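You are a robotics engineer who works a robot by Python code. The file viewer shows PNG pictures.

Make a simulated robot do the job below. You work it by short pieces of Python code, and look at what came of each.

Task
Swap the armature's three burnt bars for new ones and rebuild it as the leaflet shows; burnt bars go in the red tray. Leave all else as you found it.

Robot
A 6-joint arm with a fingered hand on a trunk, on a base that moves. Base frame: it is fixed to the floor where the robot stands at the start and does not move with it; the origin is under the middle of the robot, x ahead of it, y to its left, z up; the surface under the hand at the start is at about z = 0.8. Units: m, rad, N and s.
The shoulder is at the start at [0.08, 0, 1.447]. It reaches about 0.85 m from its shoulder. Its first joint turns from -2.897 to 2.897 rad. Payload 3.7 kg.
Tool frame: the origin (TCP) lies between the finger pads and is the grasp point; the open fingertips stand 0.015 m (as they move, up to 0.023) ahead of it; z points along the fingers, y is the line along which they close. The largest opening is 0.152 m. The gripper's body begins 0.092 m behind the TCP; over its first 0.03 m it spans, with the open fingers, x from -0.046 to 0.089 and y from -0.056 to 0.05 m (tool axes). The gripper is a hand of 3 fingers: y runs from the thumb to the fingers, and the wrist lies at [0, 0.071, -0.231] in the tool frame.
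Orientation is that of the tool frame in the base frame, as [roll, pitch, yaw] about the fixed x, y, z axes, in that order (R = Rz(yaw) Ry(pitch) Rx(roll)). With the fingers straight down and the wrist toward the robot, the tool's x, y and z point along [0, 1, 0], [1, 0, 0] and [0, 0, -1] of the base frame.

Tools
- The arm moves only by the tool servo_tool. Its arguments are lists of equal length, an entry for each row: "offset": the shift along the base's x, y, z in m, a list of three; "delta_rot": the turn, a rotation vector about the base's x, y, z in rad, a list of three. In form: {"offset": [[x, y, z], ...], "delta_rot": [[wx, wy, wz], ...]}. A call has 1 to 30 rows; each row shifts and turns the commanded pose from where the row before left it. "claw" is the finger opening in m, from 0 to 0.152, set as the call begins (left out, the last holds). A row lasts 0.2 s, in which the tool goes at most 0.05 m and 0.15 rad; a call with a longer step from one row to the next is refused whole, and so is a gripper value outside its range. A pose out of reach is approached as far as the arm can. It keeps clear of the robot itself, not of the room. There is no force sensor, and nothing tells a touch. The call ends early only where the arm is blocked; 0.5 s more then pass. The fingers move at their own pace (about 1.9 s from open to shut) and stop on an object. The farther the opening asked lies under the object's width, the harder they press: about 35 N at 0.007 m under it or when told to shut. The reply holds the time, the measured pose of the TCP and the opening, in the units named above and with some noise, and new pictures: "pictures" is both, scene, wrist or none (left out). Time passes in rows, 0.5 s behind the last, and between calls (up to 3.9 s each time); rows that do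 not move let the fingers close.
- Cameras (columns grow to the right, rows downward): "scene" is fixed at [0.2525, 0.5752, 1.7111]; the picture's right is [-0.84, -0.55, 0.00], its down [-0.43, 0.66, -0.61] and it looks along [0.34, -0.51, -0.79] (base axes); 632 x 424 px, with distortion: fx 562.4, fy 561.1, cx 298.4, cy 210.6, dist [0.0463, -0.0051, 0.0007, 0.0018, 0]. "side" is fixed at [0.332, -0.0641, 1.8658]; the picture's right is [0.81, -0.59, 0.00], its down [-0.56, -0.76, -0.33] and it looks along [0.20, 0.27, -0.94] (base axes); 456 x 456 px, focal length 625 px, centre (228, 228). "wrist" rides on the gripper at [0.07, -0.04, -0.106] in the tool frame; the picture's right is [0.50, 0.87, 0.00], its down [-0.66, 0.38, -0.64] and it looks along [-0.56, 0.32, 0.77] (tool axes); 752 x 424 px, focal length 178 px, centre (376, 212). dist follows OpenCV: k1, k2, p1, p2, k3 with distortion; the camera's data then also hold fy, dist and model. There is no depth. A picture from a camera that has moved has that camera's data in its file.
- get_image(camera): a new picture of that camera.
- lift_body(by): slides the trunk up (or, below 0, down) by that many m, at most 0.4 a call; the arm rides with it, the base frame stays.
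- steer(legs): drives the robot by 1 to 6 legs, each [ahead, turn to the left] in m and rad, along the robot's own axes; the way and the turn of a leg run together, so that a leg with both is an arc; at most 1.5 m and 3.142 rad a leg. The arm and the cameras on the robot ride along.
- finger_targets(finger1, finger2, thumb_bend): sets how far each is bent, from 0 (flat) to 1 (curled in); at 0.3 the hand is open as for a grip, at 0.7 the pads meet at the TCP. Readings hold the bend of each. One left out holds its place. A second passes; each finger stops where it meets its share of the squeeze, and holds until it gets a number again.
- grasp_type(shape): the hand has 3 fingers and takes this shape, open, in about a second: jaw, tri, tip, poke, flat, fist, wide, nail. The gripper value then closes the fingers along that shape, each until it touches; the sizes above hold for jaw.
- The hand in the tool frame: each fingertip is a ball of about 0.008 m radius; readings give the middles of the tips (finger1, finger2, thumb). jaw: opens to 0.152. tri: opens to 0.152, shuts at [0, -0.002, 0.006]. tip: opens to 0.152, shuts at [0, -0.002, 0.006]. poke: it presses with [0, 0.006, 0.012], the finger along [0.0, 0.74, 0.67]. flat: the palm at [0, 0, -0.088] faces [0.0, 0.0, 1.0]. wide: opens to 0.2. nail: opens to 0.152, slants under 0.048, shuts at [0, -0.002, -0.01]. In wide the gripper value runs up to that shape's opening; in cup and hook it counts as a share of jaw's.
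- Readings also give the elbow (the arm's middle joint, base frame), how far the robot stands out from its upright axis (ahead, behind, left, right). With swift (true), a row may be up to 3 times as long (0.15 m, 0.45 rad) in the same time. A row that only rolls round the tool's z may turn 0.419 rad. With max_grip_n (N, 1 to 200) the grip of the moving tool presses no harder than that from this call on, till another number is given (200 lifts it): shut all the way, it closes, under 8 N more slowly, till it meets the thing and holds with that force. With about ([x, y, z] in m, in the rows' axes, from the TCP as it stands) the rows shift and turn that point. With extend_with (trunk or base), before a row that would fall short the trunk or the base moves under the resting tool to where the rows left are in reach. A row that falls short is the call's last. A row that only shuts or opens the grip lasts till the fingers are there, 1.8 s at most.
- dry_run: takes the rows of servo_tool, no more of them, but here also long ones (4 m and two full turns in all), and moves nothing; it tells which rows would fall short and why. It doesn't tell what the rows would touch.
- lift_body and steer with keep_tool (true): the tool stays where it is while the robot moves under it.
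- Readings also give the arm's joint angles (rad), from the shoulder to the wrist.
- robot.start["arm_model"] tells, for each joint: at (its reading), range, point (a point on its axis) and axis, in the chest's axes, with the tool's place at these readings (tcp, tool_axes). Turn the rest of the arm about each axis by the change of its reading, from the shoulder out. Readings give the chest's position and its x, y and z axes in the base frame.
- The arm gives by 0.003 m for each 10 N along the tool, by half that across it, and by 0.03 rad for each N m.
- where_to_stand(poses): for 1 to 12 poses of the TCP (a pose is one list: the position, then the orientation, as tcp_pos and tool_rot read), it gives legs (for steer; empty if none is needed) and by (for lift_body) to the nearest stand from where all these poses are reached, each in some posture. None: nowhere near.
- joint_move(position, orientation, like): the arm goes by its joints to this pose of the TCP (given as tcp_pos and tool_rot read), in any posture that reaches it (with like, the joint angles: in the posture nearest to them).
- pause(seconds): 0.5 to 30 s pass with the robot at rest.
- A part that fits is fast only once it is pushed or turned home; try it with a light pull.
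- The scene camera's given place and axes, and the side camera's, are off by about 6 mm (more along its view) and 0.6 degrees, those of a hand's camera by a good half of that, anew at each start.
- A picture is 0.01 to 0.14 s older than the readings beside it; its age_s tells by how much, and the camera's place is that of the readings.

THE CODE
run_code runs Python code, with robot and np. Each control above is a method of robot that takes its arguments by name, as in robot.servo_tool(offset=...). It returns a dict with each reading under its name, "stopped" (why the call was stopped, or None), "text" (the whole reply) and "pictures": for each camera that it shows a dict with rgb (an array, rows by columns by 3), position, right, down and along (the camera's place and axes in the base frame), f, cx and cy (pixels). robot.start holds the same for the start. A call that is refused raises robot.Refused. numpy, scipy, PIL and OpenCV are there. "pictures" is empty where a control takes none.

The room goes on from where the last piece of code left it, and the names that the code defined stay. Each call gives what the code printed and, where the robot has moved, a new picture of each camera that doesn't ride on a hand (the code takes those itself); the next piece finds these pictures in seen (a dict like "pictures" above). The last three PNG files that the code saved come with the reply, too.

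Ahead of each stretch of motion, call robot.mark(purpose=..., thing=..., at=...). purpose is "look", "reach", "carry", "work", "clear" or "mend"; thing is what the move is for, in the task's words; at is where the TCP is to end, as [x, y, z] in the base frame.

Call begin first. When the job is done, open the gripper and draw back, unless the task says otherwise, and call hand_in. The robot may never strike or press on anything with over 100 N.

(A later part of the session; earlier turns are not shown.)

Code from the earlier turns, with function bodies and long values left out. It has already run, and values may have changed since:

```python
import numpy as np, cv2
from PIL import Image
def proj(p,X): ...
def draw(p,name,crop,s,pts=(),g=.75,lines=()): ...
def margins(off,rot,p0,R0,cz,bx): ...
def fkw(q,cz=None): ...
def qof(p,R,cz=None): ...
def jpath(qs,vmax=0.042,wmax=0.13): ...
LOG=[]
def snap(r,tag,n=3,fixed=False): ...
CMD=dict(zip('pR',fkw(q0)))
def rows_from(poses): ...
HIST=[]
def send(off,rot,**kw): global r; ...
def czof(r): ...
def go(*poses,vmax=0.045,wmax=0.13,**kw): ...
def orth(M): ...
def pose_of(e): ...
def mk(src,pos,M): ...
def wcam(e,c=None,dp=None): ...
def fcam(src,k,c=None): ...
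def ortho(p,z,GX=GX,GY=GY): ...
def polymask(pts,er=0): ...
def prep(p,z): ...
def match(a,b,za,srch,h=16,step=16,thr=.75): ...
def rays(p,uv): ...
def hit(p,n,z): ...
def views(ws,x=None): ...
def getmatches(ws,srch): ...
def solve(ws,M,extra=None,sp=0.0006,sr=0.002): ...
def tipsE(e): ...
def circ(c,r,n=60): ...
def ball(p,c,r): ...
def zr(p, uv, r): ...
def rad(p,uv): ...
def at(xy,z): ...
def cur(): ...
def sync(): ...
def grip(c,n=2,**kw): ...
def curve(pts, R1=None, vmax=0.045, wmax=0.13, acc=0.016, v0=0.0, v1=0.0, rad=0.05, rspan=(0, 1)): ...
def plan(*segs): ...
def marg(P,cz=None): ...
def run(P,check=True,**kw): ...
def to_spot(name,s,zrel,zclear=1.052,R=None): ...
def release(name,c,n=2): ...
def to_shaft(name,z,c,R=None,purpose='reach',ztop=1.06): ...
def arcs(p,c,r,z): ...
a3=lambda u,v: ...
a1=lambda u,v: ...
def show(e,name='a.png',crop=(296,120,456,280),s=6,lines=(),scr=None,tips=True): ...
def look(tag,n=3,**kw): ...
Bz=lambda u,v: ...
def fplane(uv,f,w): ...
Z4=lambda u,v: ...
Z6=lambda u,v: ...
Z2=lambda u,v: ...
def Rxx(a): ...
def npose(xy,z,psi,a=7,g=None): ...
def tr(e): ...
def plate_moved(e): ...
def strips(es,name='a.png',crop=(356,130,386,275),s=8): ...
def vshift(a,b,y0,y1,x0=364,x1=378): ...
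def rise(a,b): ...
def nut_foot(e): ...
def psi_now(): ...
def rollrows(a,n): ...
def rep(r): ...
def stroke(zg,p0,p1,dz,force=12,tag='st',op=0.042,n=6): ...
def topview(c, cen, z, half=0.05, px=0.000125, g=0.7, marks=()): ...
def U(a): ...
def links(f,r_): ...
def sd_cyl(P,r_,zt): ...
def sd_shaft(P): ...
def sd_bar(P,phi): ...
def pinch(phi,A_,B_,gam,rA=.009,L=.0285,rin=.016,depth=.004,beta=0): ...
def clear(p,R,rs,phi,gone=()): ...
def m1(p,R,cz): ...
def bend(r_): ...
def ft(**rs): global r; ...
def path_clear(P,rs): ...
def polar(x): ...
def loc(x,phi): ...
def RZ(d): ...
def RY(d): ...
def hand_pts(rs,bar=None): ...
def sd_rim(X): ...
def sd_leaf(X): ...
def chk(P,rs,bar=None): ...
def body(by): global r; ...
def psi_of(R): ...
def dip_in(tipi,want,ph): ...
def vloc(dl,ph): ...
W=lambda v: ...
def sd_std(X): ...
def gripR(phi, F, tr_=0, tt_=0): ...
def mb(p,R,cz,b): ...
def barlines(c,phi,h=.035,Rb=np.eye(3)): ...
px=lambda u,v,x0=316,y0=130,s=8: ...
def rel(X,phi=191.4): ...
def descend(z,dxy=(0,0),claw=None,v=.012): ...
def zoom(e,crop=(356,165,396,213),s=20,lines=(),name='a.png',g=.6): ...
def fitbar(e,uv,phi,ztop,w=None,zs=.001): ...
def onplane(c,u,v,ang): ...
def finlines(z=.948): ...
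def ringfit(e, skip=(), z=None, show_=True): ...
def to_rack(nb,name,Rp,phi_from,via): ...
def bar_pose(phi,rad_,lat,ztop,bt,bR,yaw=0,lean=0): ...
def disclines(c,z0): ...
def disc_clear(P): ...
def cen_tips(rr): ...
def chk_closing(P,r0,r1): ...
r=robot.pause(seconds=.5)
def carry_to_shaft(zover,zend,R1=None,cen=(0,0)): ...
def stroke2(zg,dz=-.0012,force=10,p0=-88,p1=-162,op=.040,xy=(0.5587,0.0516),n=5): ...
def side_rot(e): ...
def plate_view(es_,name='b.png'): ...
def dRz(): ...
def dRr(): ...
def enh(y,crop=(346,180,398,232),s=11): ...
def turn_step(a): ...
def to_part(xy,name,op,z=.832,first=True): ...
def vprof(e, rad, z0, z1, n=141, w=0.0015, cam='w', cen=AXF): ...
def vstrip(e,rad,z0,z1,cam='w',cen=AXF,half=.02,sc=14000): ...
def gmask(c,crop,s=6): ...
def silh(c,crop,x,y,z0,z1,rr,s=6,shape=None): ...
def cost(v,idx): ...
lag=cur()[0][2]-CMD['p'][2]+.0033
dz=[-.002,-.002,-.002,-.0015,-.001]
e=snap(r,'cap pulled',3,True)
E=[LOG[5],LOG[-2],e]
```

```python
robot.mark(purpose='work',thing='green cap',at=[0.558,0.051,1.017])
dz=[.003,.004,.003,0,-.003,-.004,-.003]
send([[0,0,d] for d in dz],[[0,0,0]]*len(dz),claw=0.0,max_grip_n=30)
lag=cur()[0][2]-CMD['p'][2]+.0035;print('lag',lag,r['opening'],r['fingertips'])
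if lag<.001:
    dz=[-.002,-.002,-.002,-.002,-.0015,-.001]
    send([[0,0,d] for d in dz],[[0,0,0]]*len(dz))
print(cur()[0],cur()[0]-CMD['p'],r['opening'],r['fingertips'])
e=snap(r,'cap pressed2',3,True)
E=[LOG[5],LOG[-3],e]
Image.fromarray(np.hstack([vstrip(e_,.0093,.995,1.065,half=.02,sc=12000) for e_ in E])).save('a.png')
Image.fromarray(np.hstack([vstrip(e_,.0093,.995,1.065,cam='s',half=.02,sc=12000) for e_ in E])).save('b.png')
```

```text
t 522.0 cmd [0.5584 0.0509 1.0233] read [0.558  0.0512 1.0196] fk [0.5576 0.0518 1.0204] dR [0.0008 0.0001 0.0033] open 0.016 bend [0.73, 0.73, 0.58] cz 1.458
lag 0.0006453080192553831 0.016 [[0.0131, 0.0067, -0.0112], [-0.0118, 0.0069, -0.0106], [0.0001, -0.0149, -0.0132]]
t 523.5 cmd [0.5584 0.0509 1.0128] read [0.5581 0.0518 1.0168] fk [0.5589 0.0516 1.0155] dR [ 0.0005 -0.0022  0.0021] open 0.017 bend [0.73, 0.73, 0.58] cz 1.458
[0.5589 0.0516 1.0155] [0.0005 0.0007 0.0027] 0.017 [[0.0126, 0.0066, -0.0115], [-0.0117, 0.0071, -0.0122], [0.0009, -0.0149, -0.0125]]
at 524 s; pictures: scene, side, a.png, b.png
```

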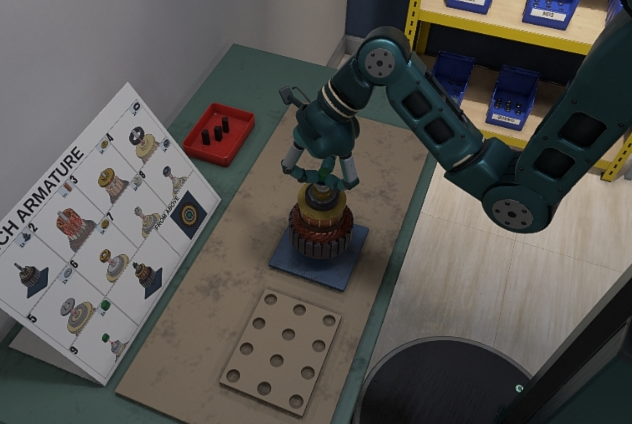

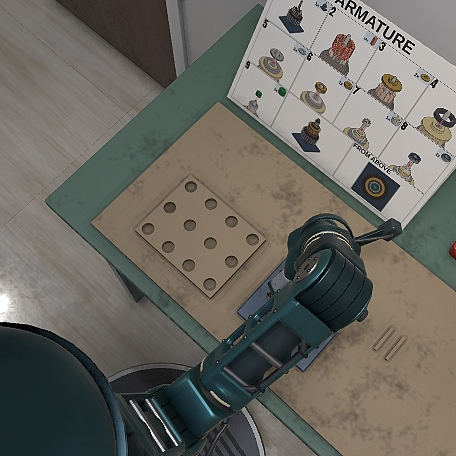

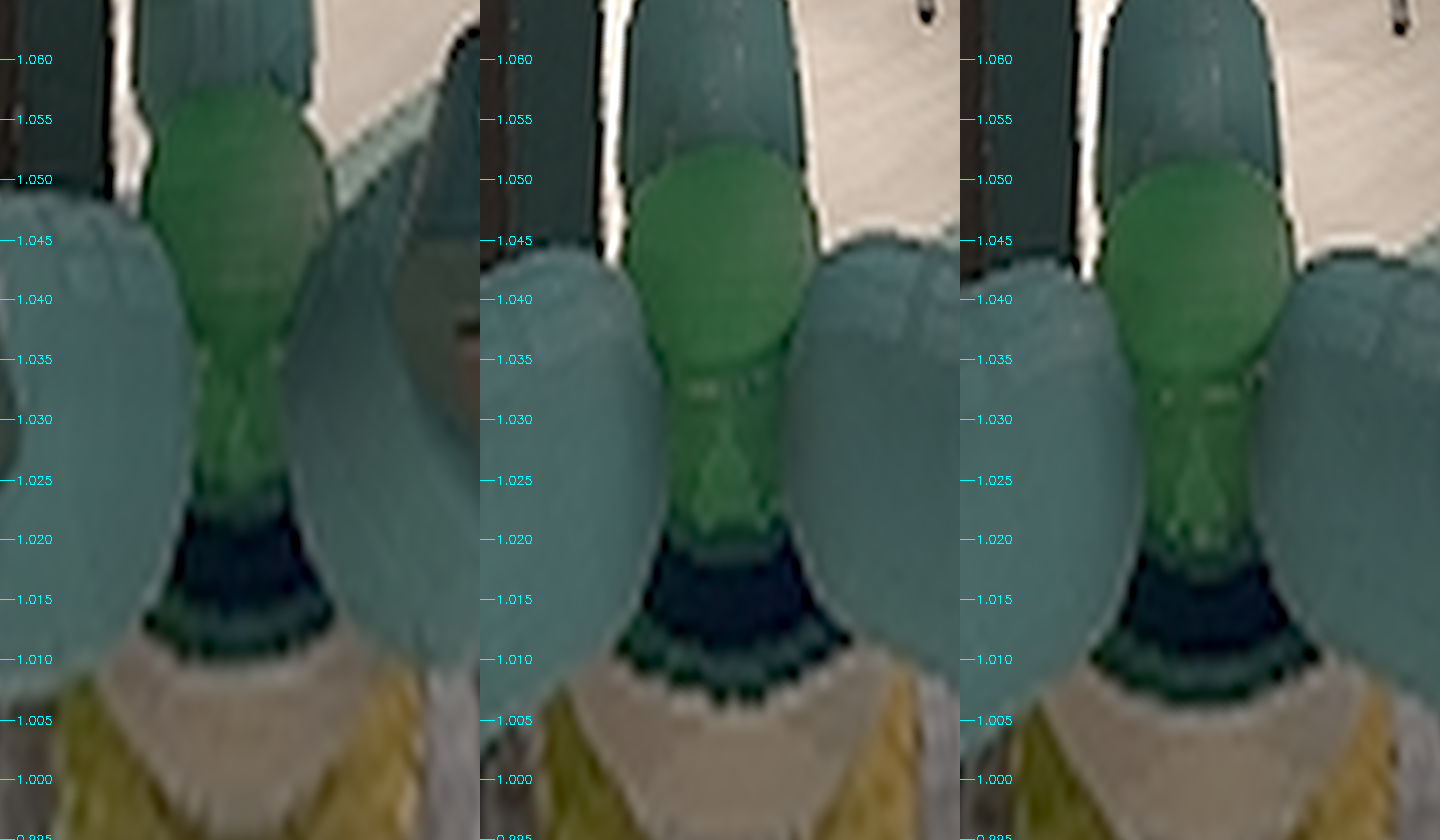

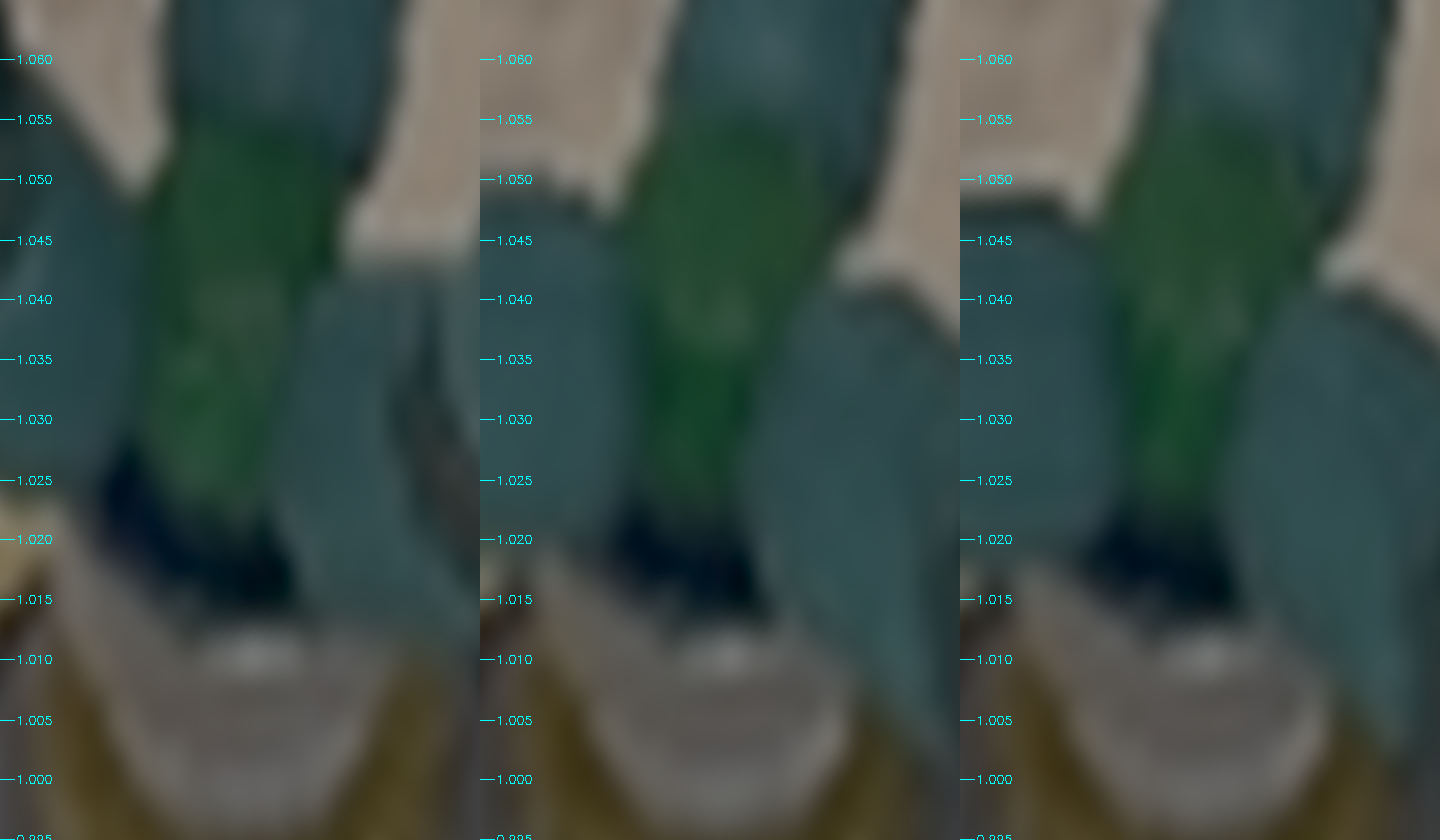

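```python
robot.mark(purpose='work',thing='green cap',at=[0.558,0.051,1.021])
send([[0,0,.004],[0,0,.003],[0,0,.001]],[[0,0,0]]*3)
e1=snap(r,'cap eased',3,True)
send([[0,0,0],[0,0,0],[0,0,.001],[0,0,.0015],[0,0,.0015]],[[0,0,0]]*5,claw=0.0,max_grip_n=1.5)
print(cur()[0],cur()[0]-CMD['p'],r['opening'],r['fingertips'])
e=snap(r,'cap pulled2',3,True)
E=[LOG[-3],e1,e]
Image.fromarray(np.hstack([vstrip(e_,.0093,.995,1.065,half=.02,sc=12000) for e_ in E])).save('a.png')
Image.fromarray(np.hstack([vstrip(e_,.0093,.995,1.065,cam='s',half=.02,sc=12000) for e_ in E])).save('b.png')
```

```text
t 524.3 cmd [0.5584 0.0509 1.0208] read [0.5584 0.0513 1.0178] fk [0.5579 0.0513 1.0179] dR [-0.0011  0.0016  0.0034] open 0.0164 bend [0.73, 0.73, 0.58] cz 1.458
t 525.8 cmd [0.5584 0.0509 1.0248] read [0.5586 0.0501 1.0209] fk [0.5585 0.0514 1.0217] dR [-0.0004  0.0013  0.0008] open 0.0176 bend [0.72, 0.72, 0.57] cz 1.458
[0.5585 0.0514 1.0217] [ 0.0001  0.0005 -0.0031] 0.0176 [[0.0124, 0.0074, -0.0106], [-0.0145, 0.0081, -0.0104], [0.0001, -0.017, -0.0119]]
at 526 s; pictures: scene, side, a.png, b.png
```

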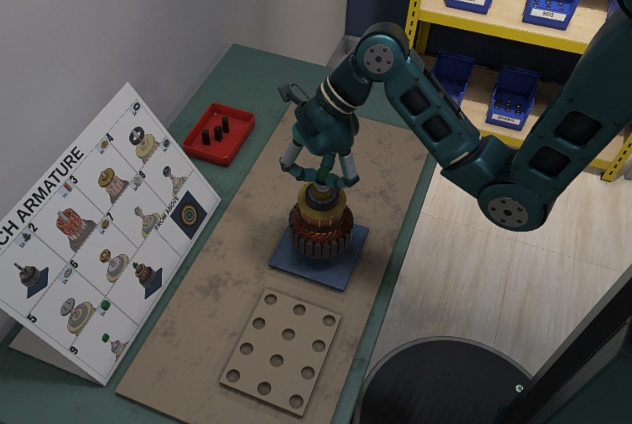

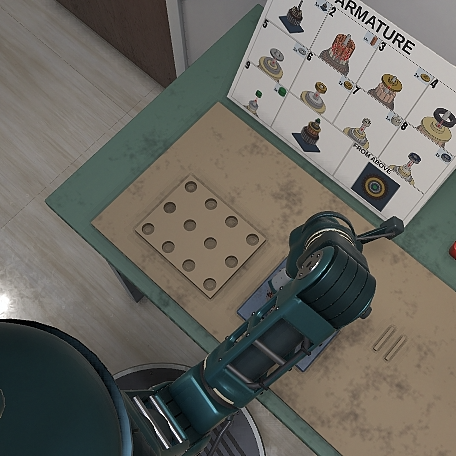

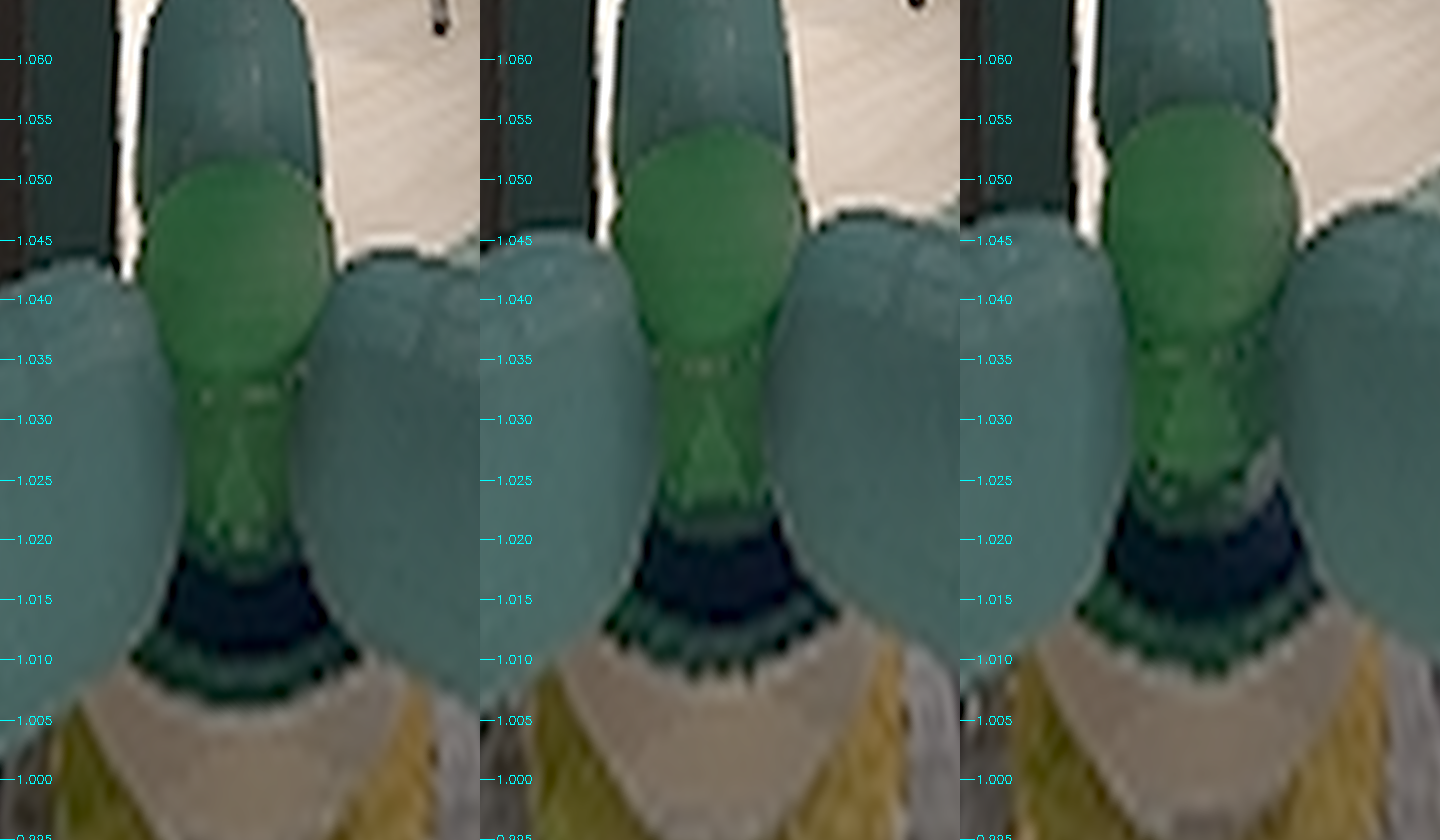

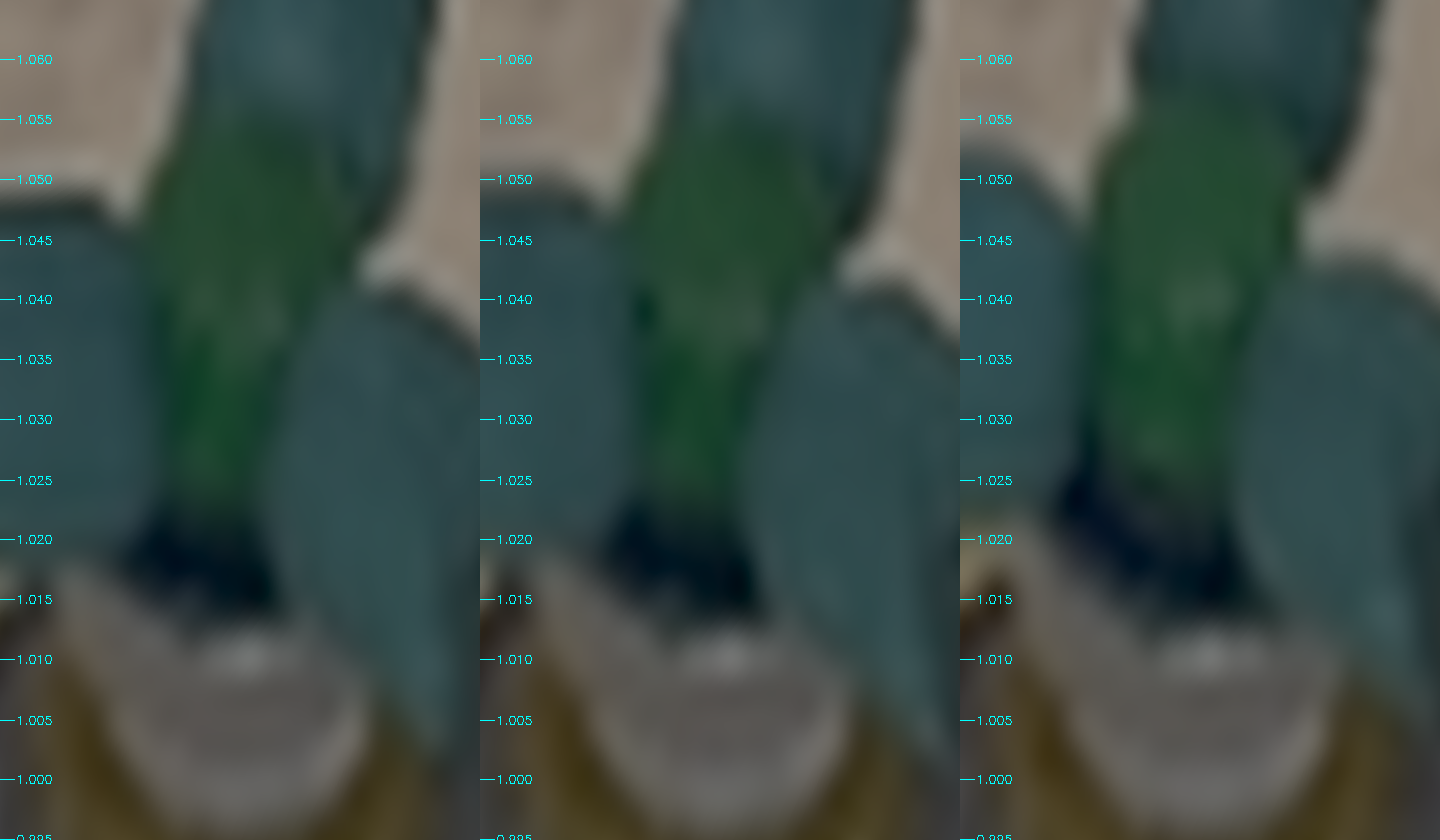

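```python
send([[0,0,.0015],[0,0,.0015]],[[0,0,0]]*2)
print(cur()[0],cur()[0]-CMD['p'],r['opening'],r['fingertips'])
e=snap(r,'cap pulled3',3,True)
E=[e1,LOG[-2],e]
Image.fromarray(np.hstack([vstrip(e_,.0093,.995,1.065,half=.02,sc=12000) for e_ in E])).save('a.png')
Image.fromarray(np.hstack([vstrip(e_,.0093,.995,1.065,cam='s',half=.02,sc=12000) for e_ in E])).save('b.png')
Image.fromarray(np.hstack([draw(wcam(e_),None,(346,175,396,235),10) for e_ in E])).save('c.png')
```

```text
t 526.6 cmd [0.5584 0.0509 1.0278] read [0.5606 0.051  1.0237] fk [0.5587 0.0511 1.0247] dR [0.0002 0.0005 0.0023] open 0.0176 bend [0.72, 0.72, 0.57] cz 1.458
[0.5587 0.0511 1.0247] [ 0.0003  0.0002 -0.0031] 0.0176 [[0.0135, 0.0076, -0.0106], [-0.0145, 0.0081, -0.0104], [-0.0006, -0.0171, -0.0105]]
at 527 s; pictures: scene, side, a.png, b.png, c.png
```

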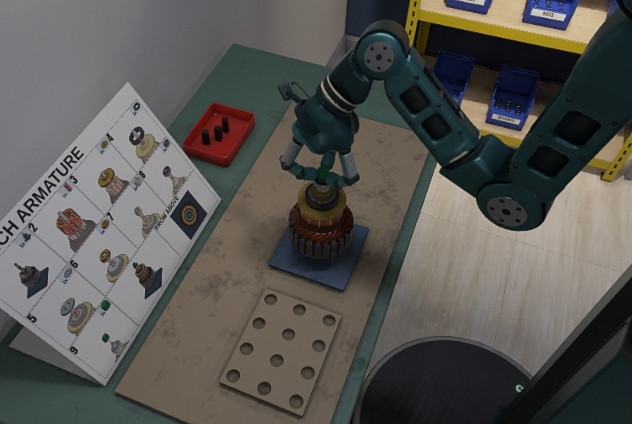

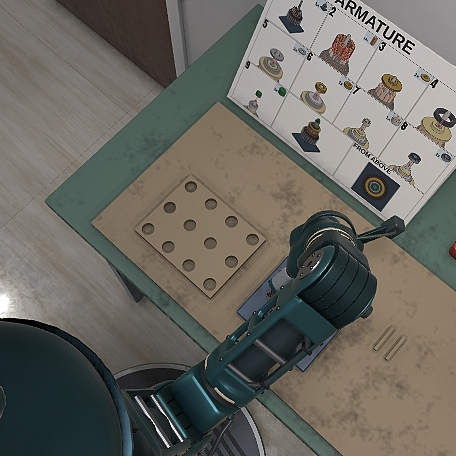

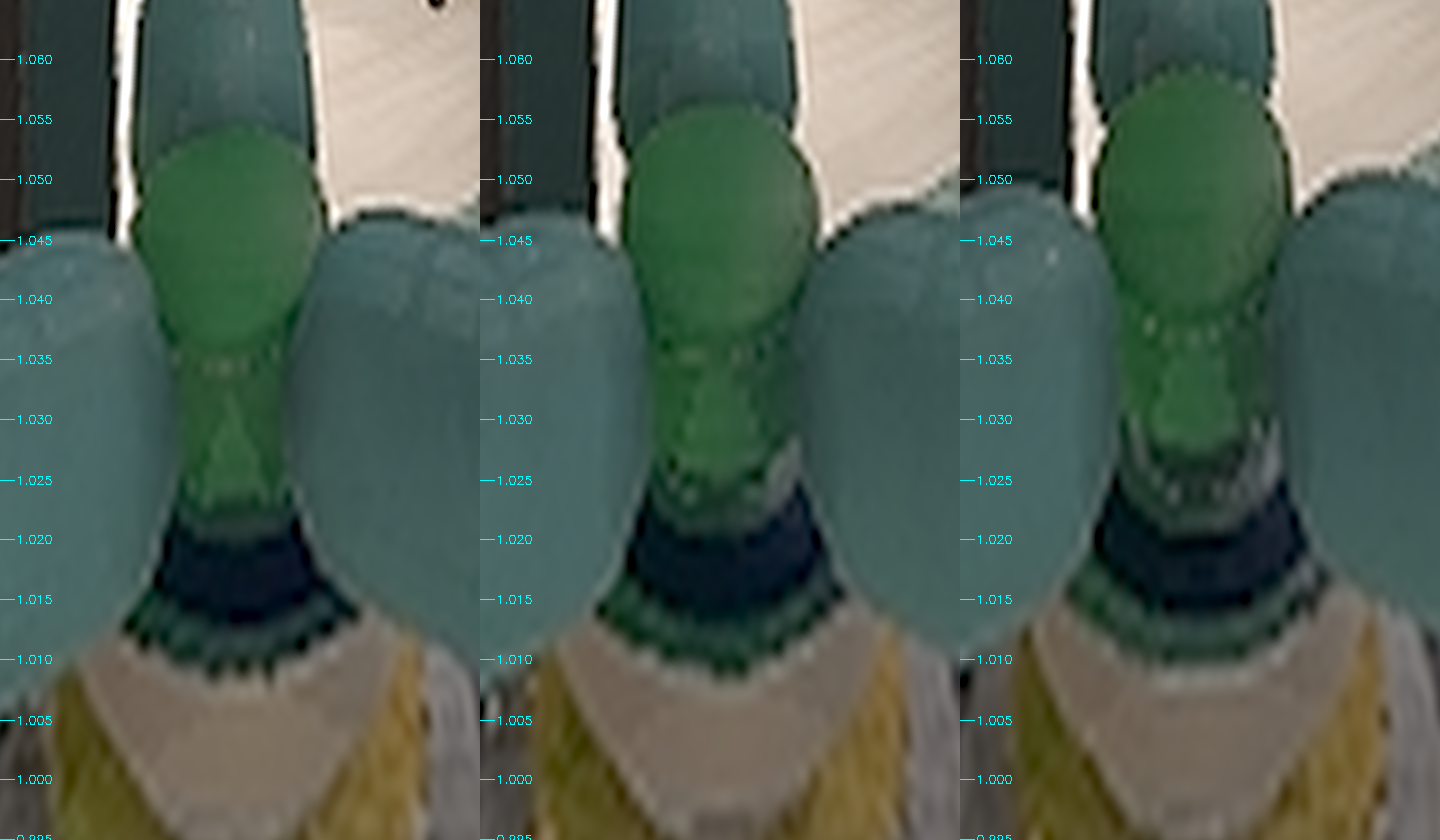

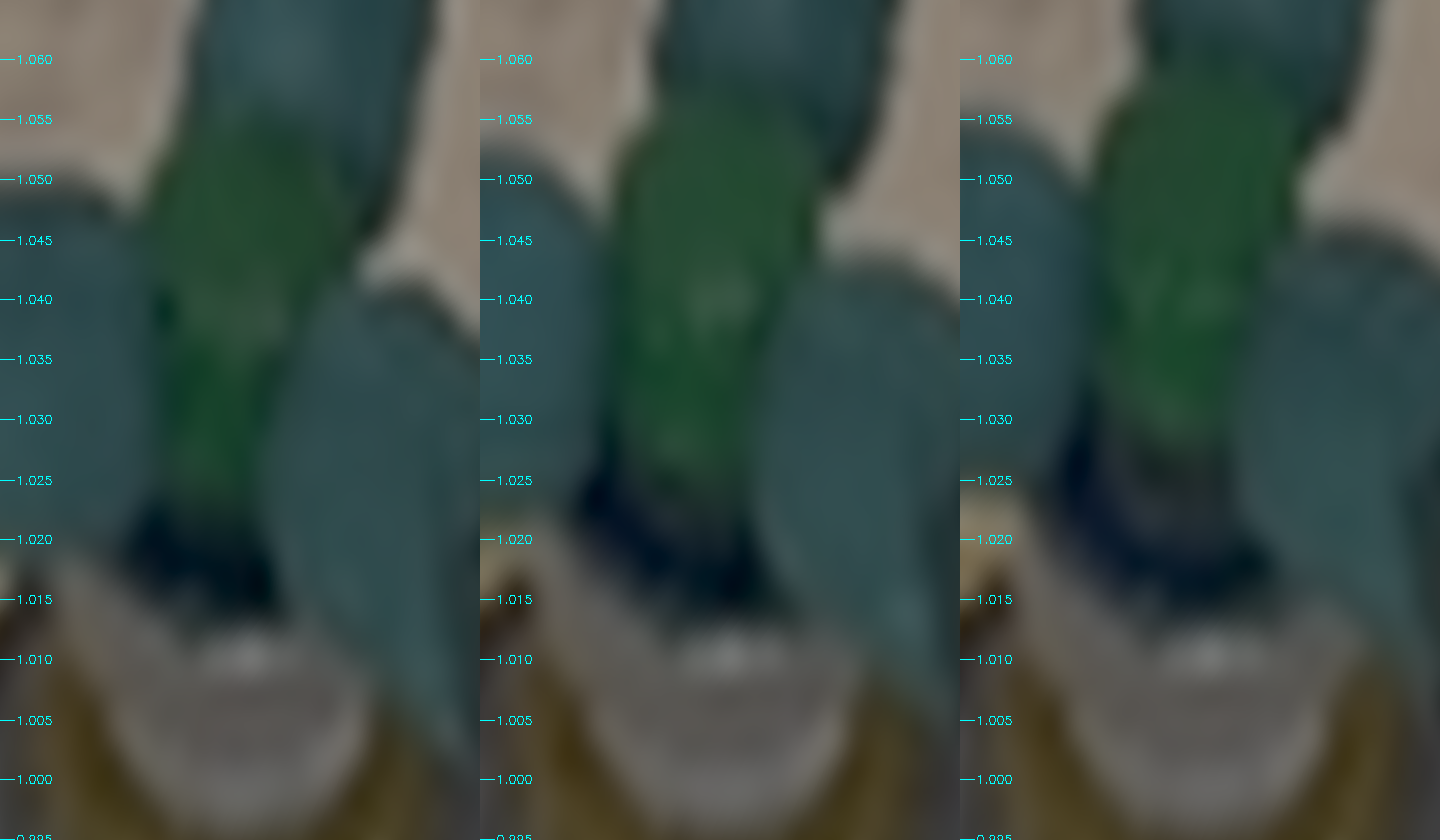

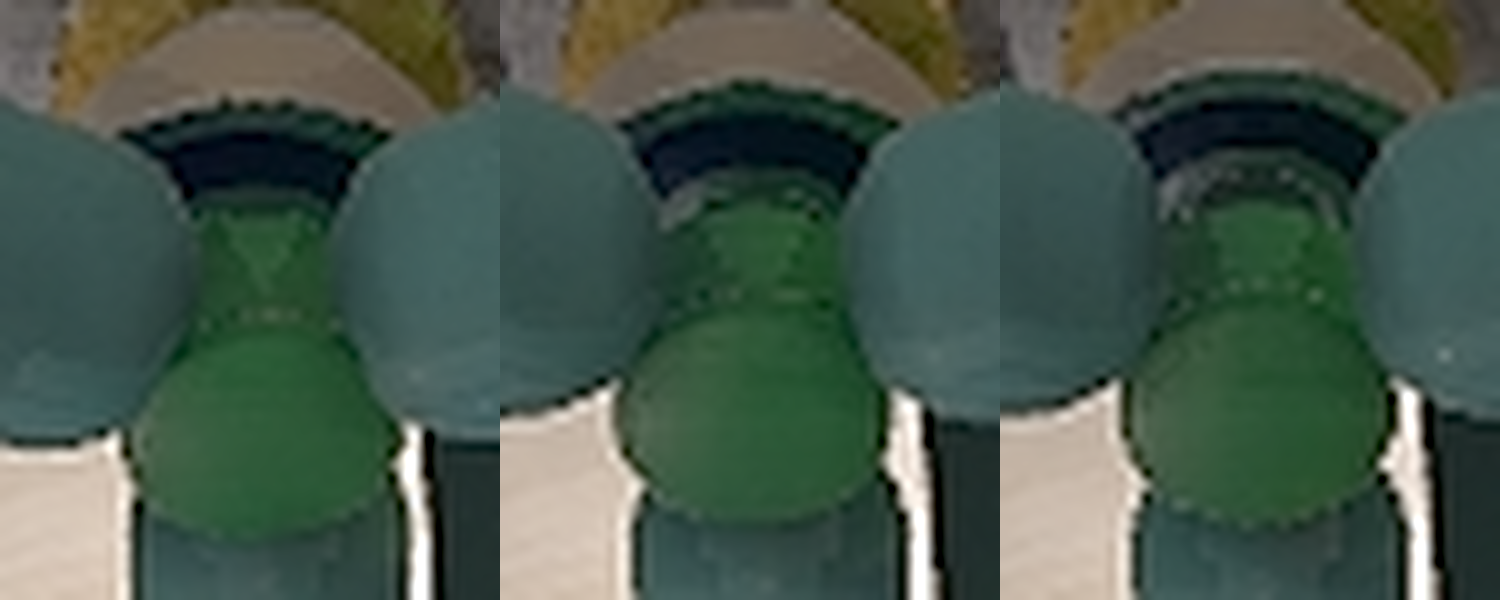

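```python
def shift(a,b,box):
    x0,y0,x1,y1=box;A=cv2.cvtColor(a.get('f32',a['rgb']).astype(np.float32),cv2.COLOR_RGB2GRAY);B=cv2.cvtColor(b.get('f32',b['rgb']).astype(np.float32),cv2.COLOR_RGB2GRAY)
    T=A[y0:y1,x0:x1];res=cv2.matchTemplate(B[y0-10:y1+10,x0-10:x1+10],T,cv2.TM_CCOEFF_NORMED);j,i=np.unravel_index(res.argmax(),res.shape)
    W=np.array([[1,0,x0+i-10],[0,1,y0+j-10]],np.float32)
    cc,W=cv2.findTransformECC(T,B,W,cv2.MOTION_TRANSLATION,(3,100,1e-6),None,1)
    return np.array([W[0,2]-x0,W[1,2]-y0]),cc
def hand_move(a,b):
    sc=fcam(a['s'],'s');pa,Ra=pose_of(a);X=pa+[0,0,.115];u,v=proj(sc,X).astype(int)
    ds,c1=shift(a['s'],b['s'],(u-17,v-15,u+17,v+15))
    sd=fcam(a['d'],'d');Y=pa+[0,0,.25];u2,v2=proj(sd,Y).astype(int)
    dd,c2=shift(a['d'],b['d'],(u2-18,v2-18,u2+18,v2+18))
    J=np.vstack([np.array([(proj(c_,Z+1e-3*np.eye(3)[k])-proj(c_,Z)) for k in range(3)]).T for c_,Z in((sc,X),(sd,Y))])
    s=np.linalg.lstsq(J,np.r_[ds,dd],rcond=None)
    return s[0].round(2),np.round(1e3*(pose_of(b)[0]-pa),1),round(c1,3),round(c2,3),s[1].round(3)
T_={x['tag']:x for x in LOG}
for a,b,cmd in [('cap_grip','cap_pull',8),('bear_grip','bear_pull',9),('sp_grip','sp_pull',15),('cap pulled2','cap pulled3',3),('cap eased','cap pulled2',4),('cap over shaft','cap on',-10),('bearing pressed','bearing pulled',8),('cap pressed','cap pulled',6.3),('spacer pressed','spacer pull',6)]:
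    try: print(a,b,cmd,*hand_move(T_[a],T_[b]))
    except Exception as ex: print(a,b,ex)
Image.fromarray(np.hstack([draw(wcam(T_[t]),None,(336,160,406,250),6) for t in ('cap_grip','cap_pull','bear_grip','bear_pull')])).save('a.png')
for i in (3,4,5,11,12,13): print(i,HIST[i][2]['tcp_pos'],HIST[i][2]['fingertips'])
```

```text
cap_grip cap_pull 8 [-0.52  0.13  9.87] [1.  0.1 9.5] 0.98 0.574 [0.284]
bear_grip bear_pull 9 [-1.05 -0.98  9.64] [1.1 0.6 9.5] 0.981 0.878 [0.076]
sp_grip sp_pull 15 [-0.79 -0.23 15.67] [ 0.   0.2 15.3] 0.98 0.868 [0.324]
cap pulled2 cap pulled3 3 [-0.05 -0.25  2.92] [ 0.2 -0.3  3. ] 0.986 0.916 [0.072]
cap eased cap pulled2 4 [ 0.51 -0.42  4.33] [0.6 0.  3.8] 0.977 0.878 [0.057]
cap over shaft cap on -10 [  0.61  -0.01 -10.76] [ -0.6   0.4 -10.4] 0.972 0.762 [0.188]
bearing pressed bearing pulled 8 [1.11 0.69 1.21] [-2.5 -0.2  0.8] 0.983 0.915 [0.049]
cap pressed cap pulled 6.3 [0.25 0.21 2.07] [-1.1 -0.9  2.4] 0.983 0.923 [0.111]
spacer pressed spacer pull 6 [0.5  0.02 2.59] [-0.4 -0.1  2.3] 0.975 0.967 [0.012]
3 [0.5607, 0.0512, 1.0367] [[0.0229, 0.0127, 0.0058], [-0.0218, 0.0129, 0.0068], [-0.0002, -0.0268, 0.007]]
4 [0.5601, 0.0503, 1.0367] [[0.011, 0.0065, 0.0065], [-0.0137, 0.0082, 0.0065], [0.0005, -0.0145, 0.0055]]
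5 [0.5611, 0.0518, 1.0454] [[0.0092, 0.0057, 0.0052], [-0.0152, 0.0079, 0.0057], [0.0002, -0.014, 0.0045]]
11 [0.5572, 0.0522, 1.0206] [[0.028, 0.0159, 0.0067], [-0.029, 0.0161, 0.0064], [0.0003, -0.0325, 0.0064]]
12 [0.5572, 0.0523, 1.0205] [[0.018, 0.0111, 0.0052], [-0.0182, 0.0097, 0.0056], [-0.001, -0.0224, 0.0057]]
13 [0.5586, 0.0528, 1.0295] [[0.0181, 0.0098, 0.0065], [-0.0168, 0.0097, 0.0058], [-0.001, -0.0224, 0.0057]]
at 527 s; pictures: a.png
```

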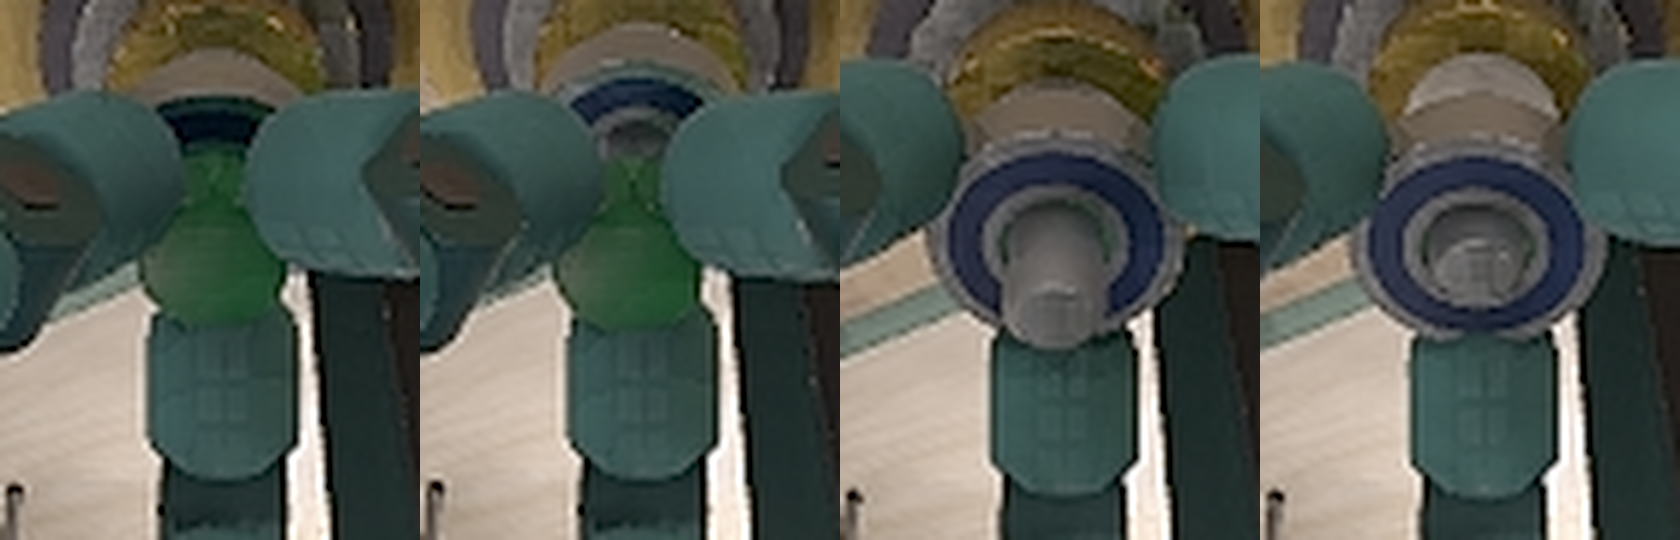

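```python
robot.mark(purpose='work',thing='green cap',at=[0.558,0.051,1.015])
dz=[0,.003,.007,.008,.004,0,-.004,-.006,-.005,-.003,-.003,-.003,-.002]
send([[0,0,d] for d in dz],[[0,0,0]]*len(dz),claw=0.0,max_grip_n=35)
lag=cur()[0][2]-CMD['p'][2]+.0033;print('lag',lag,r['opening'],r['fingertips'])
e0=snap(r,'cap on3',3,True)
if lag<.001:
    dz=[-.002,-.003,-.003,-.003,-.002,-.002,-.0015]
    send([[0,0,d] for d in dz],[[0,0,0]]*len(dz))
print(cur()[0],cur()[0]-CMD['p'],r['opening'],r['fingertips'])
e=snap(r,'cap pressed3',3,True)
E=[T_['cap_grip'],T_['cap pressed2'],e]
Image.fromarray(np.hstack([vstrip(e_,.0093,.995,1.065,half=.02,sc=12000) for e_ in E])).save('a.png')
Image.fromarray(np.hstack([vstrip(e_,.0093,.995,1.065,cam='s',half=.02,sc=12000) for e_ in E])).save('b.png')
Image.fromarray(np.hstack([draw(wcam(e_),None,(346,175,396,235),10) for e_ in (T_['cap pressed2'],e0,e)])).save('c.png')
```

```text
t 529.7 cmd [0.5584 0.0509 1.0238] read [0.5597 0.0512 1.0212] fk [0.5583 0.0512 1.021 ] dR [0.0011 0.0007 0.0005] open 0.0145 bend [0.73, 0.72, 0.58] cz 1.458
lag 0.0005069965109506828 0.0145 [[0.0124, 0.007, -0.0111], [-0.0132, 0.0081, -0.0101], [-0.0003, -0.0147, -0.011]]
t 531.2 cmd [0.5584 0.0509 1.0073] read [0.5588 0.0515 1.0172] fk [0.5608 0.0517 1.0161] dR [ 0.0036 -0.0111  0.0041] open 0.0167 bend [0.73, 0.73, 0.57] cz 1.458
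[0.5608 0.0517 1.0161] [0.0024 0.0008 0.0088] 0.0167 [[0.0124, 0.0071, -0.0123], [-0.0132, 0.0078, -0.0123], [-0.0003, -0.015, -0.0112]]
at 531 s; pictures: scene, side, a.png, b.png, c.png
```

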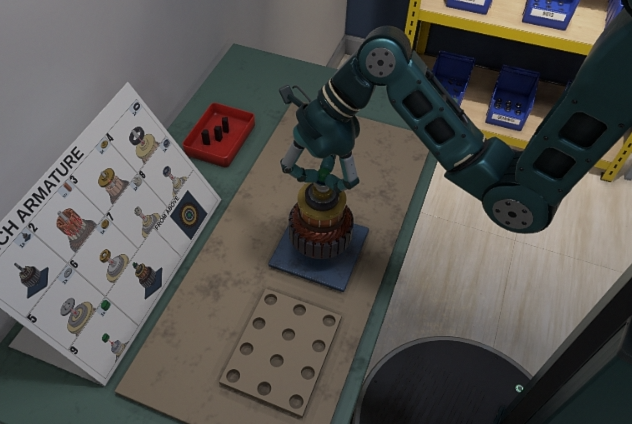

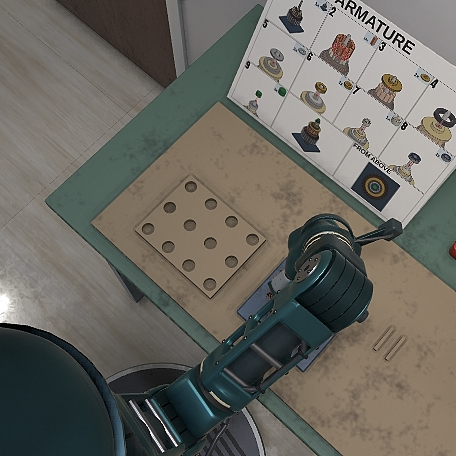

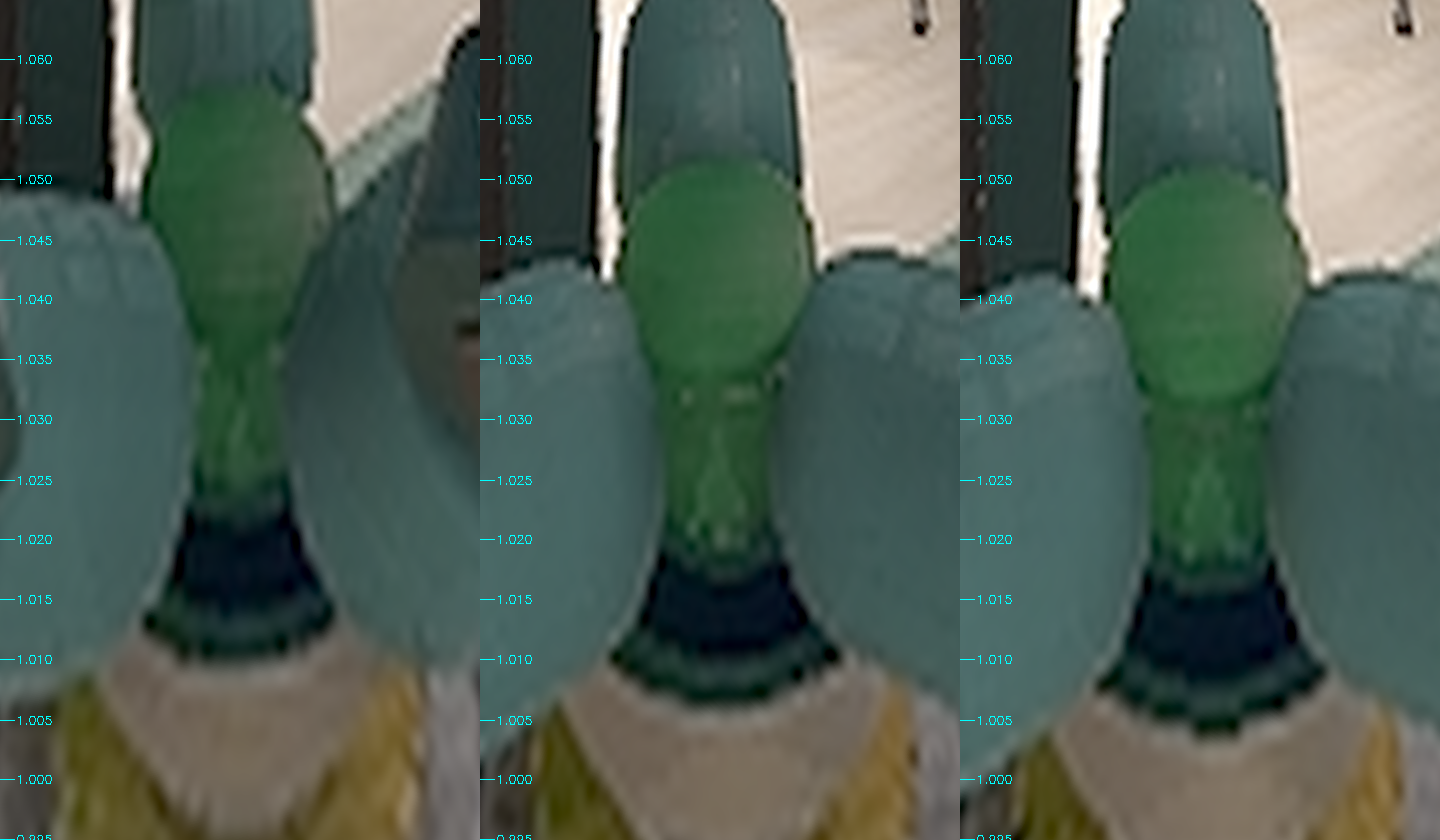

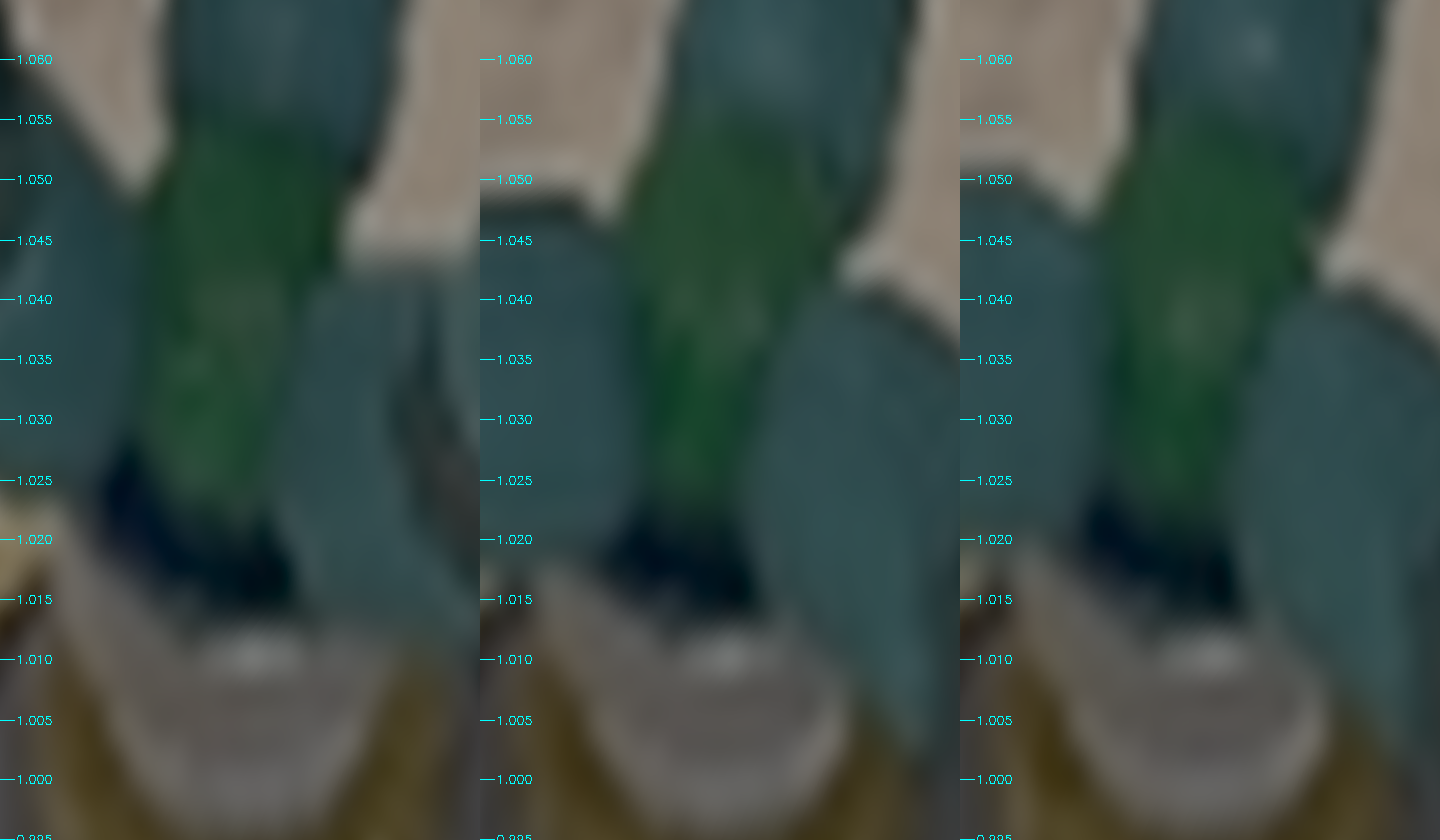

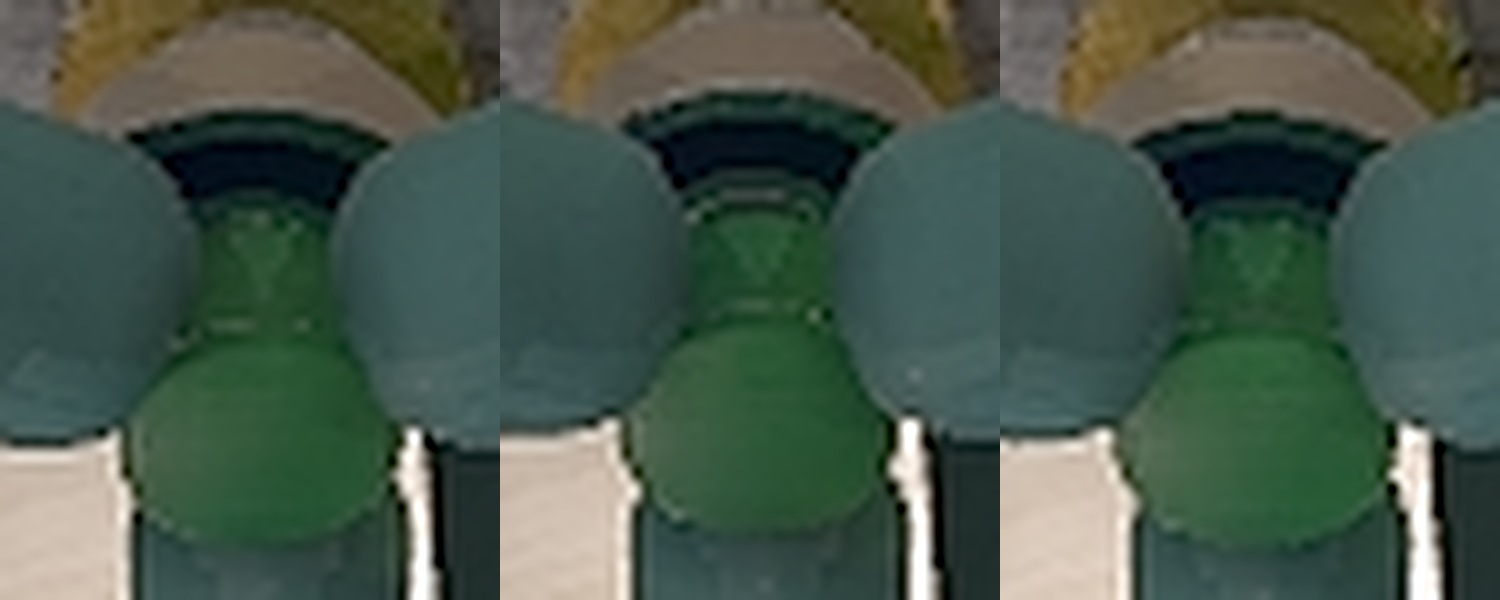

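```python
robot.mark(purpose='work',thing='green cap',at=[0.558,0.051,1.022])
send([[0,0,.004],[0,0,.005],[0,0,.003],[0,0,.001]],[[0,0,0]]*4)
e1=snap(r,'cap eased3',3,True)
send([[0,0,0],[0,0,0],[0,0,.0015],[0,0,.002],[0,0,.002]],[[0,0,0]]*5,claw=0.0,max_grip_n=1.5)
print(cur()[0],cur()[0]-CMD['p'],r['opening'],r['fingertips'])
e=snap(r,'cap pulled4',3,True)
E=[T_['cap eased'],e1,e]
Image.fromarray(np.hstack([vstrip(e_,.0093,.995,1.065,half=.02,sc=12000) for e_ in E])).save('a.png')
Image.fromarray(np.hstack([vstrip(e_,.0093,.995,1.065,cam='s',half=.02,sc=12000) for e_ in E])).save('b.png')
Image.fromarray(np.hstack([draw(wcam(e_),None,(346,175,396,235),10) for e_ in E])).save('c.png')
```

```text
t 532.2 cmd [0.5584 0.0509 1.0203] read [0.5589 0.0511 1.0176] fk [0.5588 0.0514 1.0187] dR [ 0.0013 -0.0004  0.0032] open 0.015 bend [0.73, 0.73, 0.58] cz 1.458
t 533.7 cmd [0.5584 0.0509 1.0258] read [0.5591 0.0502 1.021 ] fk [0.5578 0.0508 1.0209] dR [0.0002 0.0025 0.0027] open 0.0177 bend [0.72, 0.72, 0.57] cz 1.458
[0.5578 0.0508 1.0209] [-0.0006 -0.0001 -0.0049] 0.0177 [[0.0131, 0.0078, -0.0112], [-0.014, 0.0077, -0.0095], [-0.0001, -0.0173, -0.011]]
at 534 s; pictures: scene, side, a.png, b.png, c.png
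```

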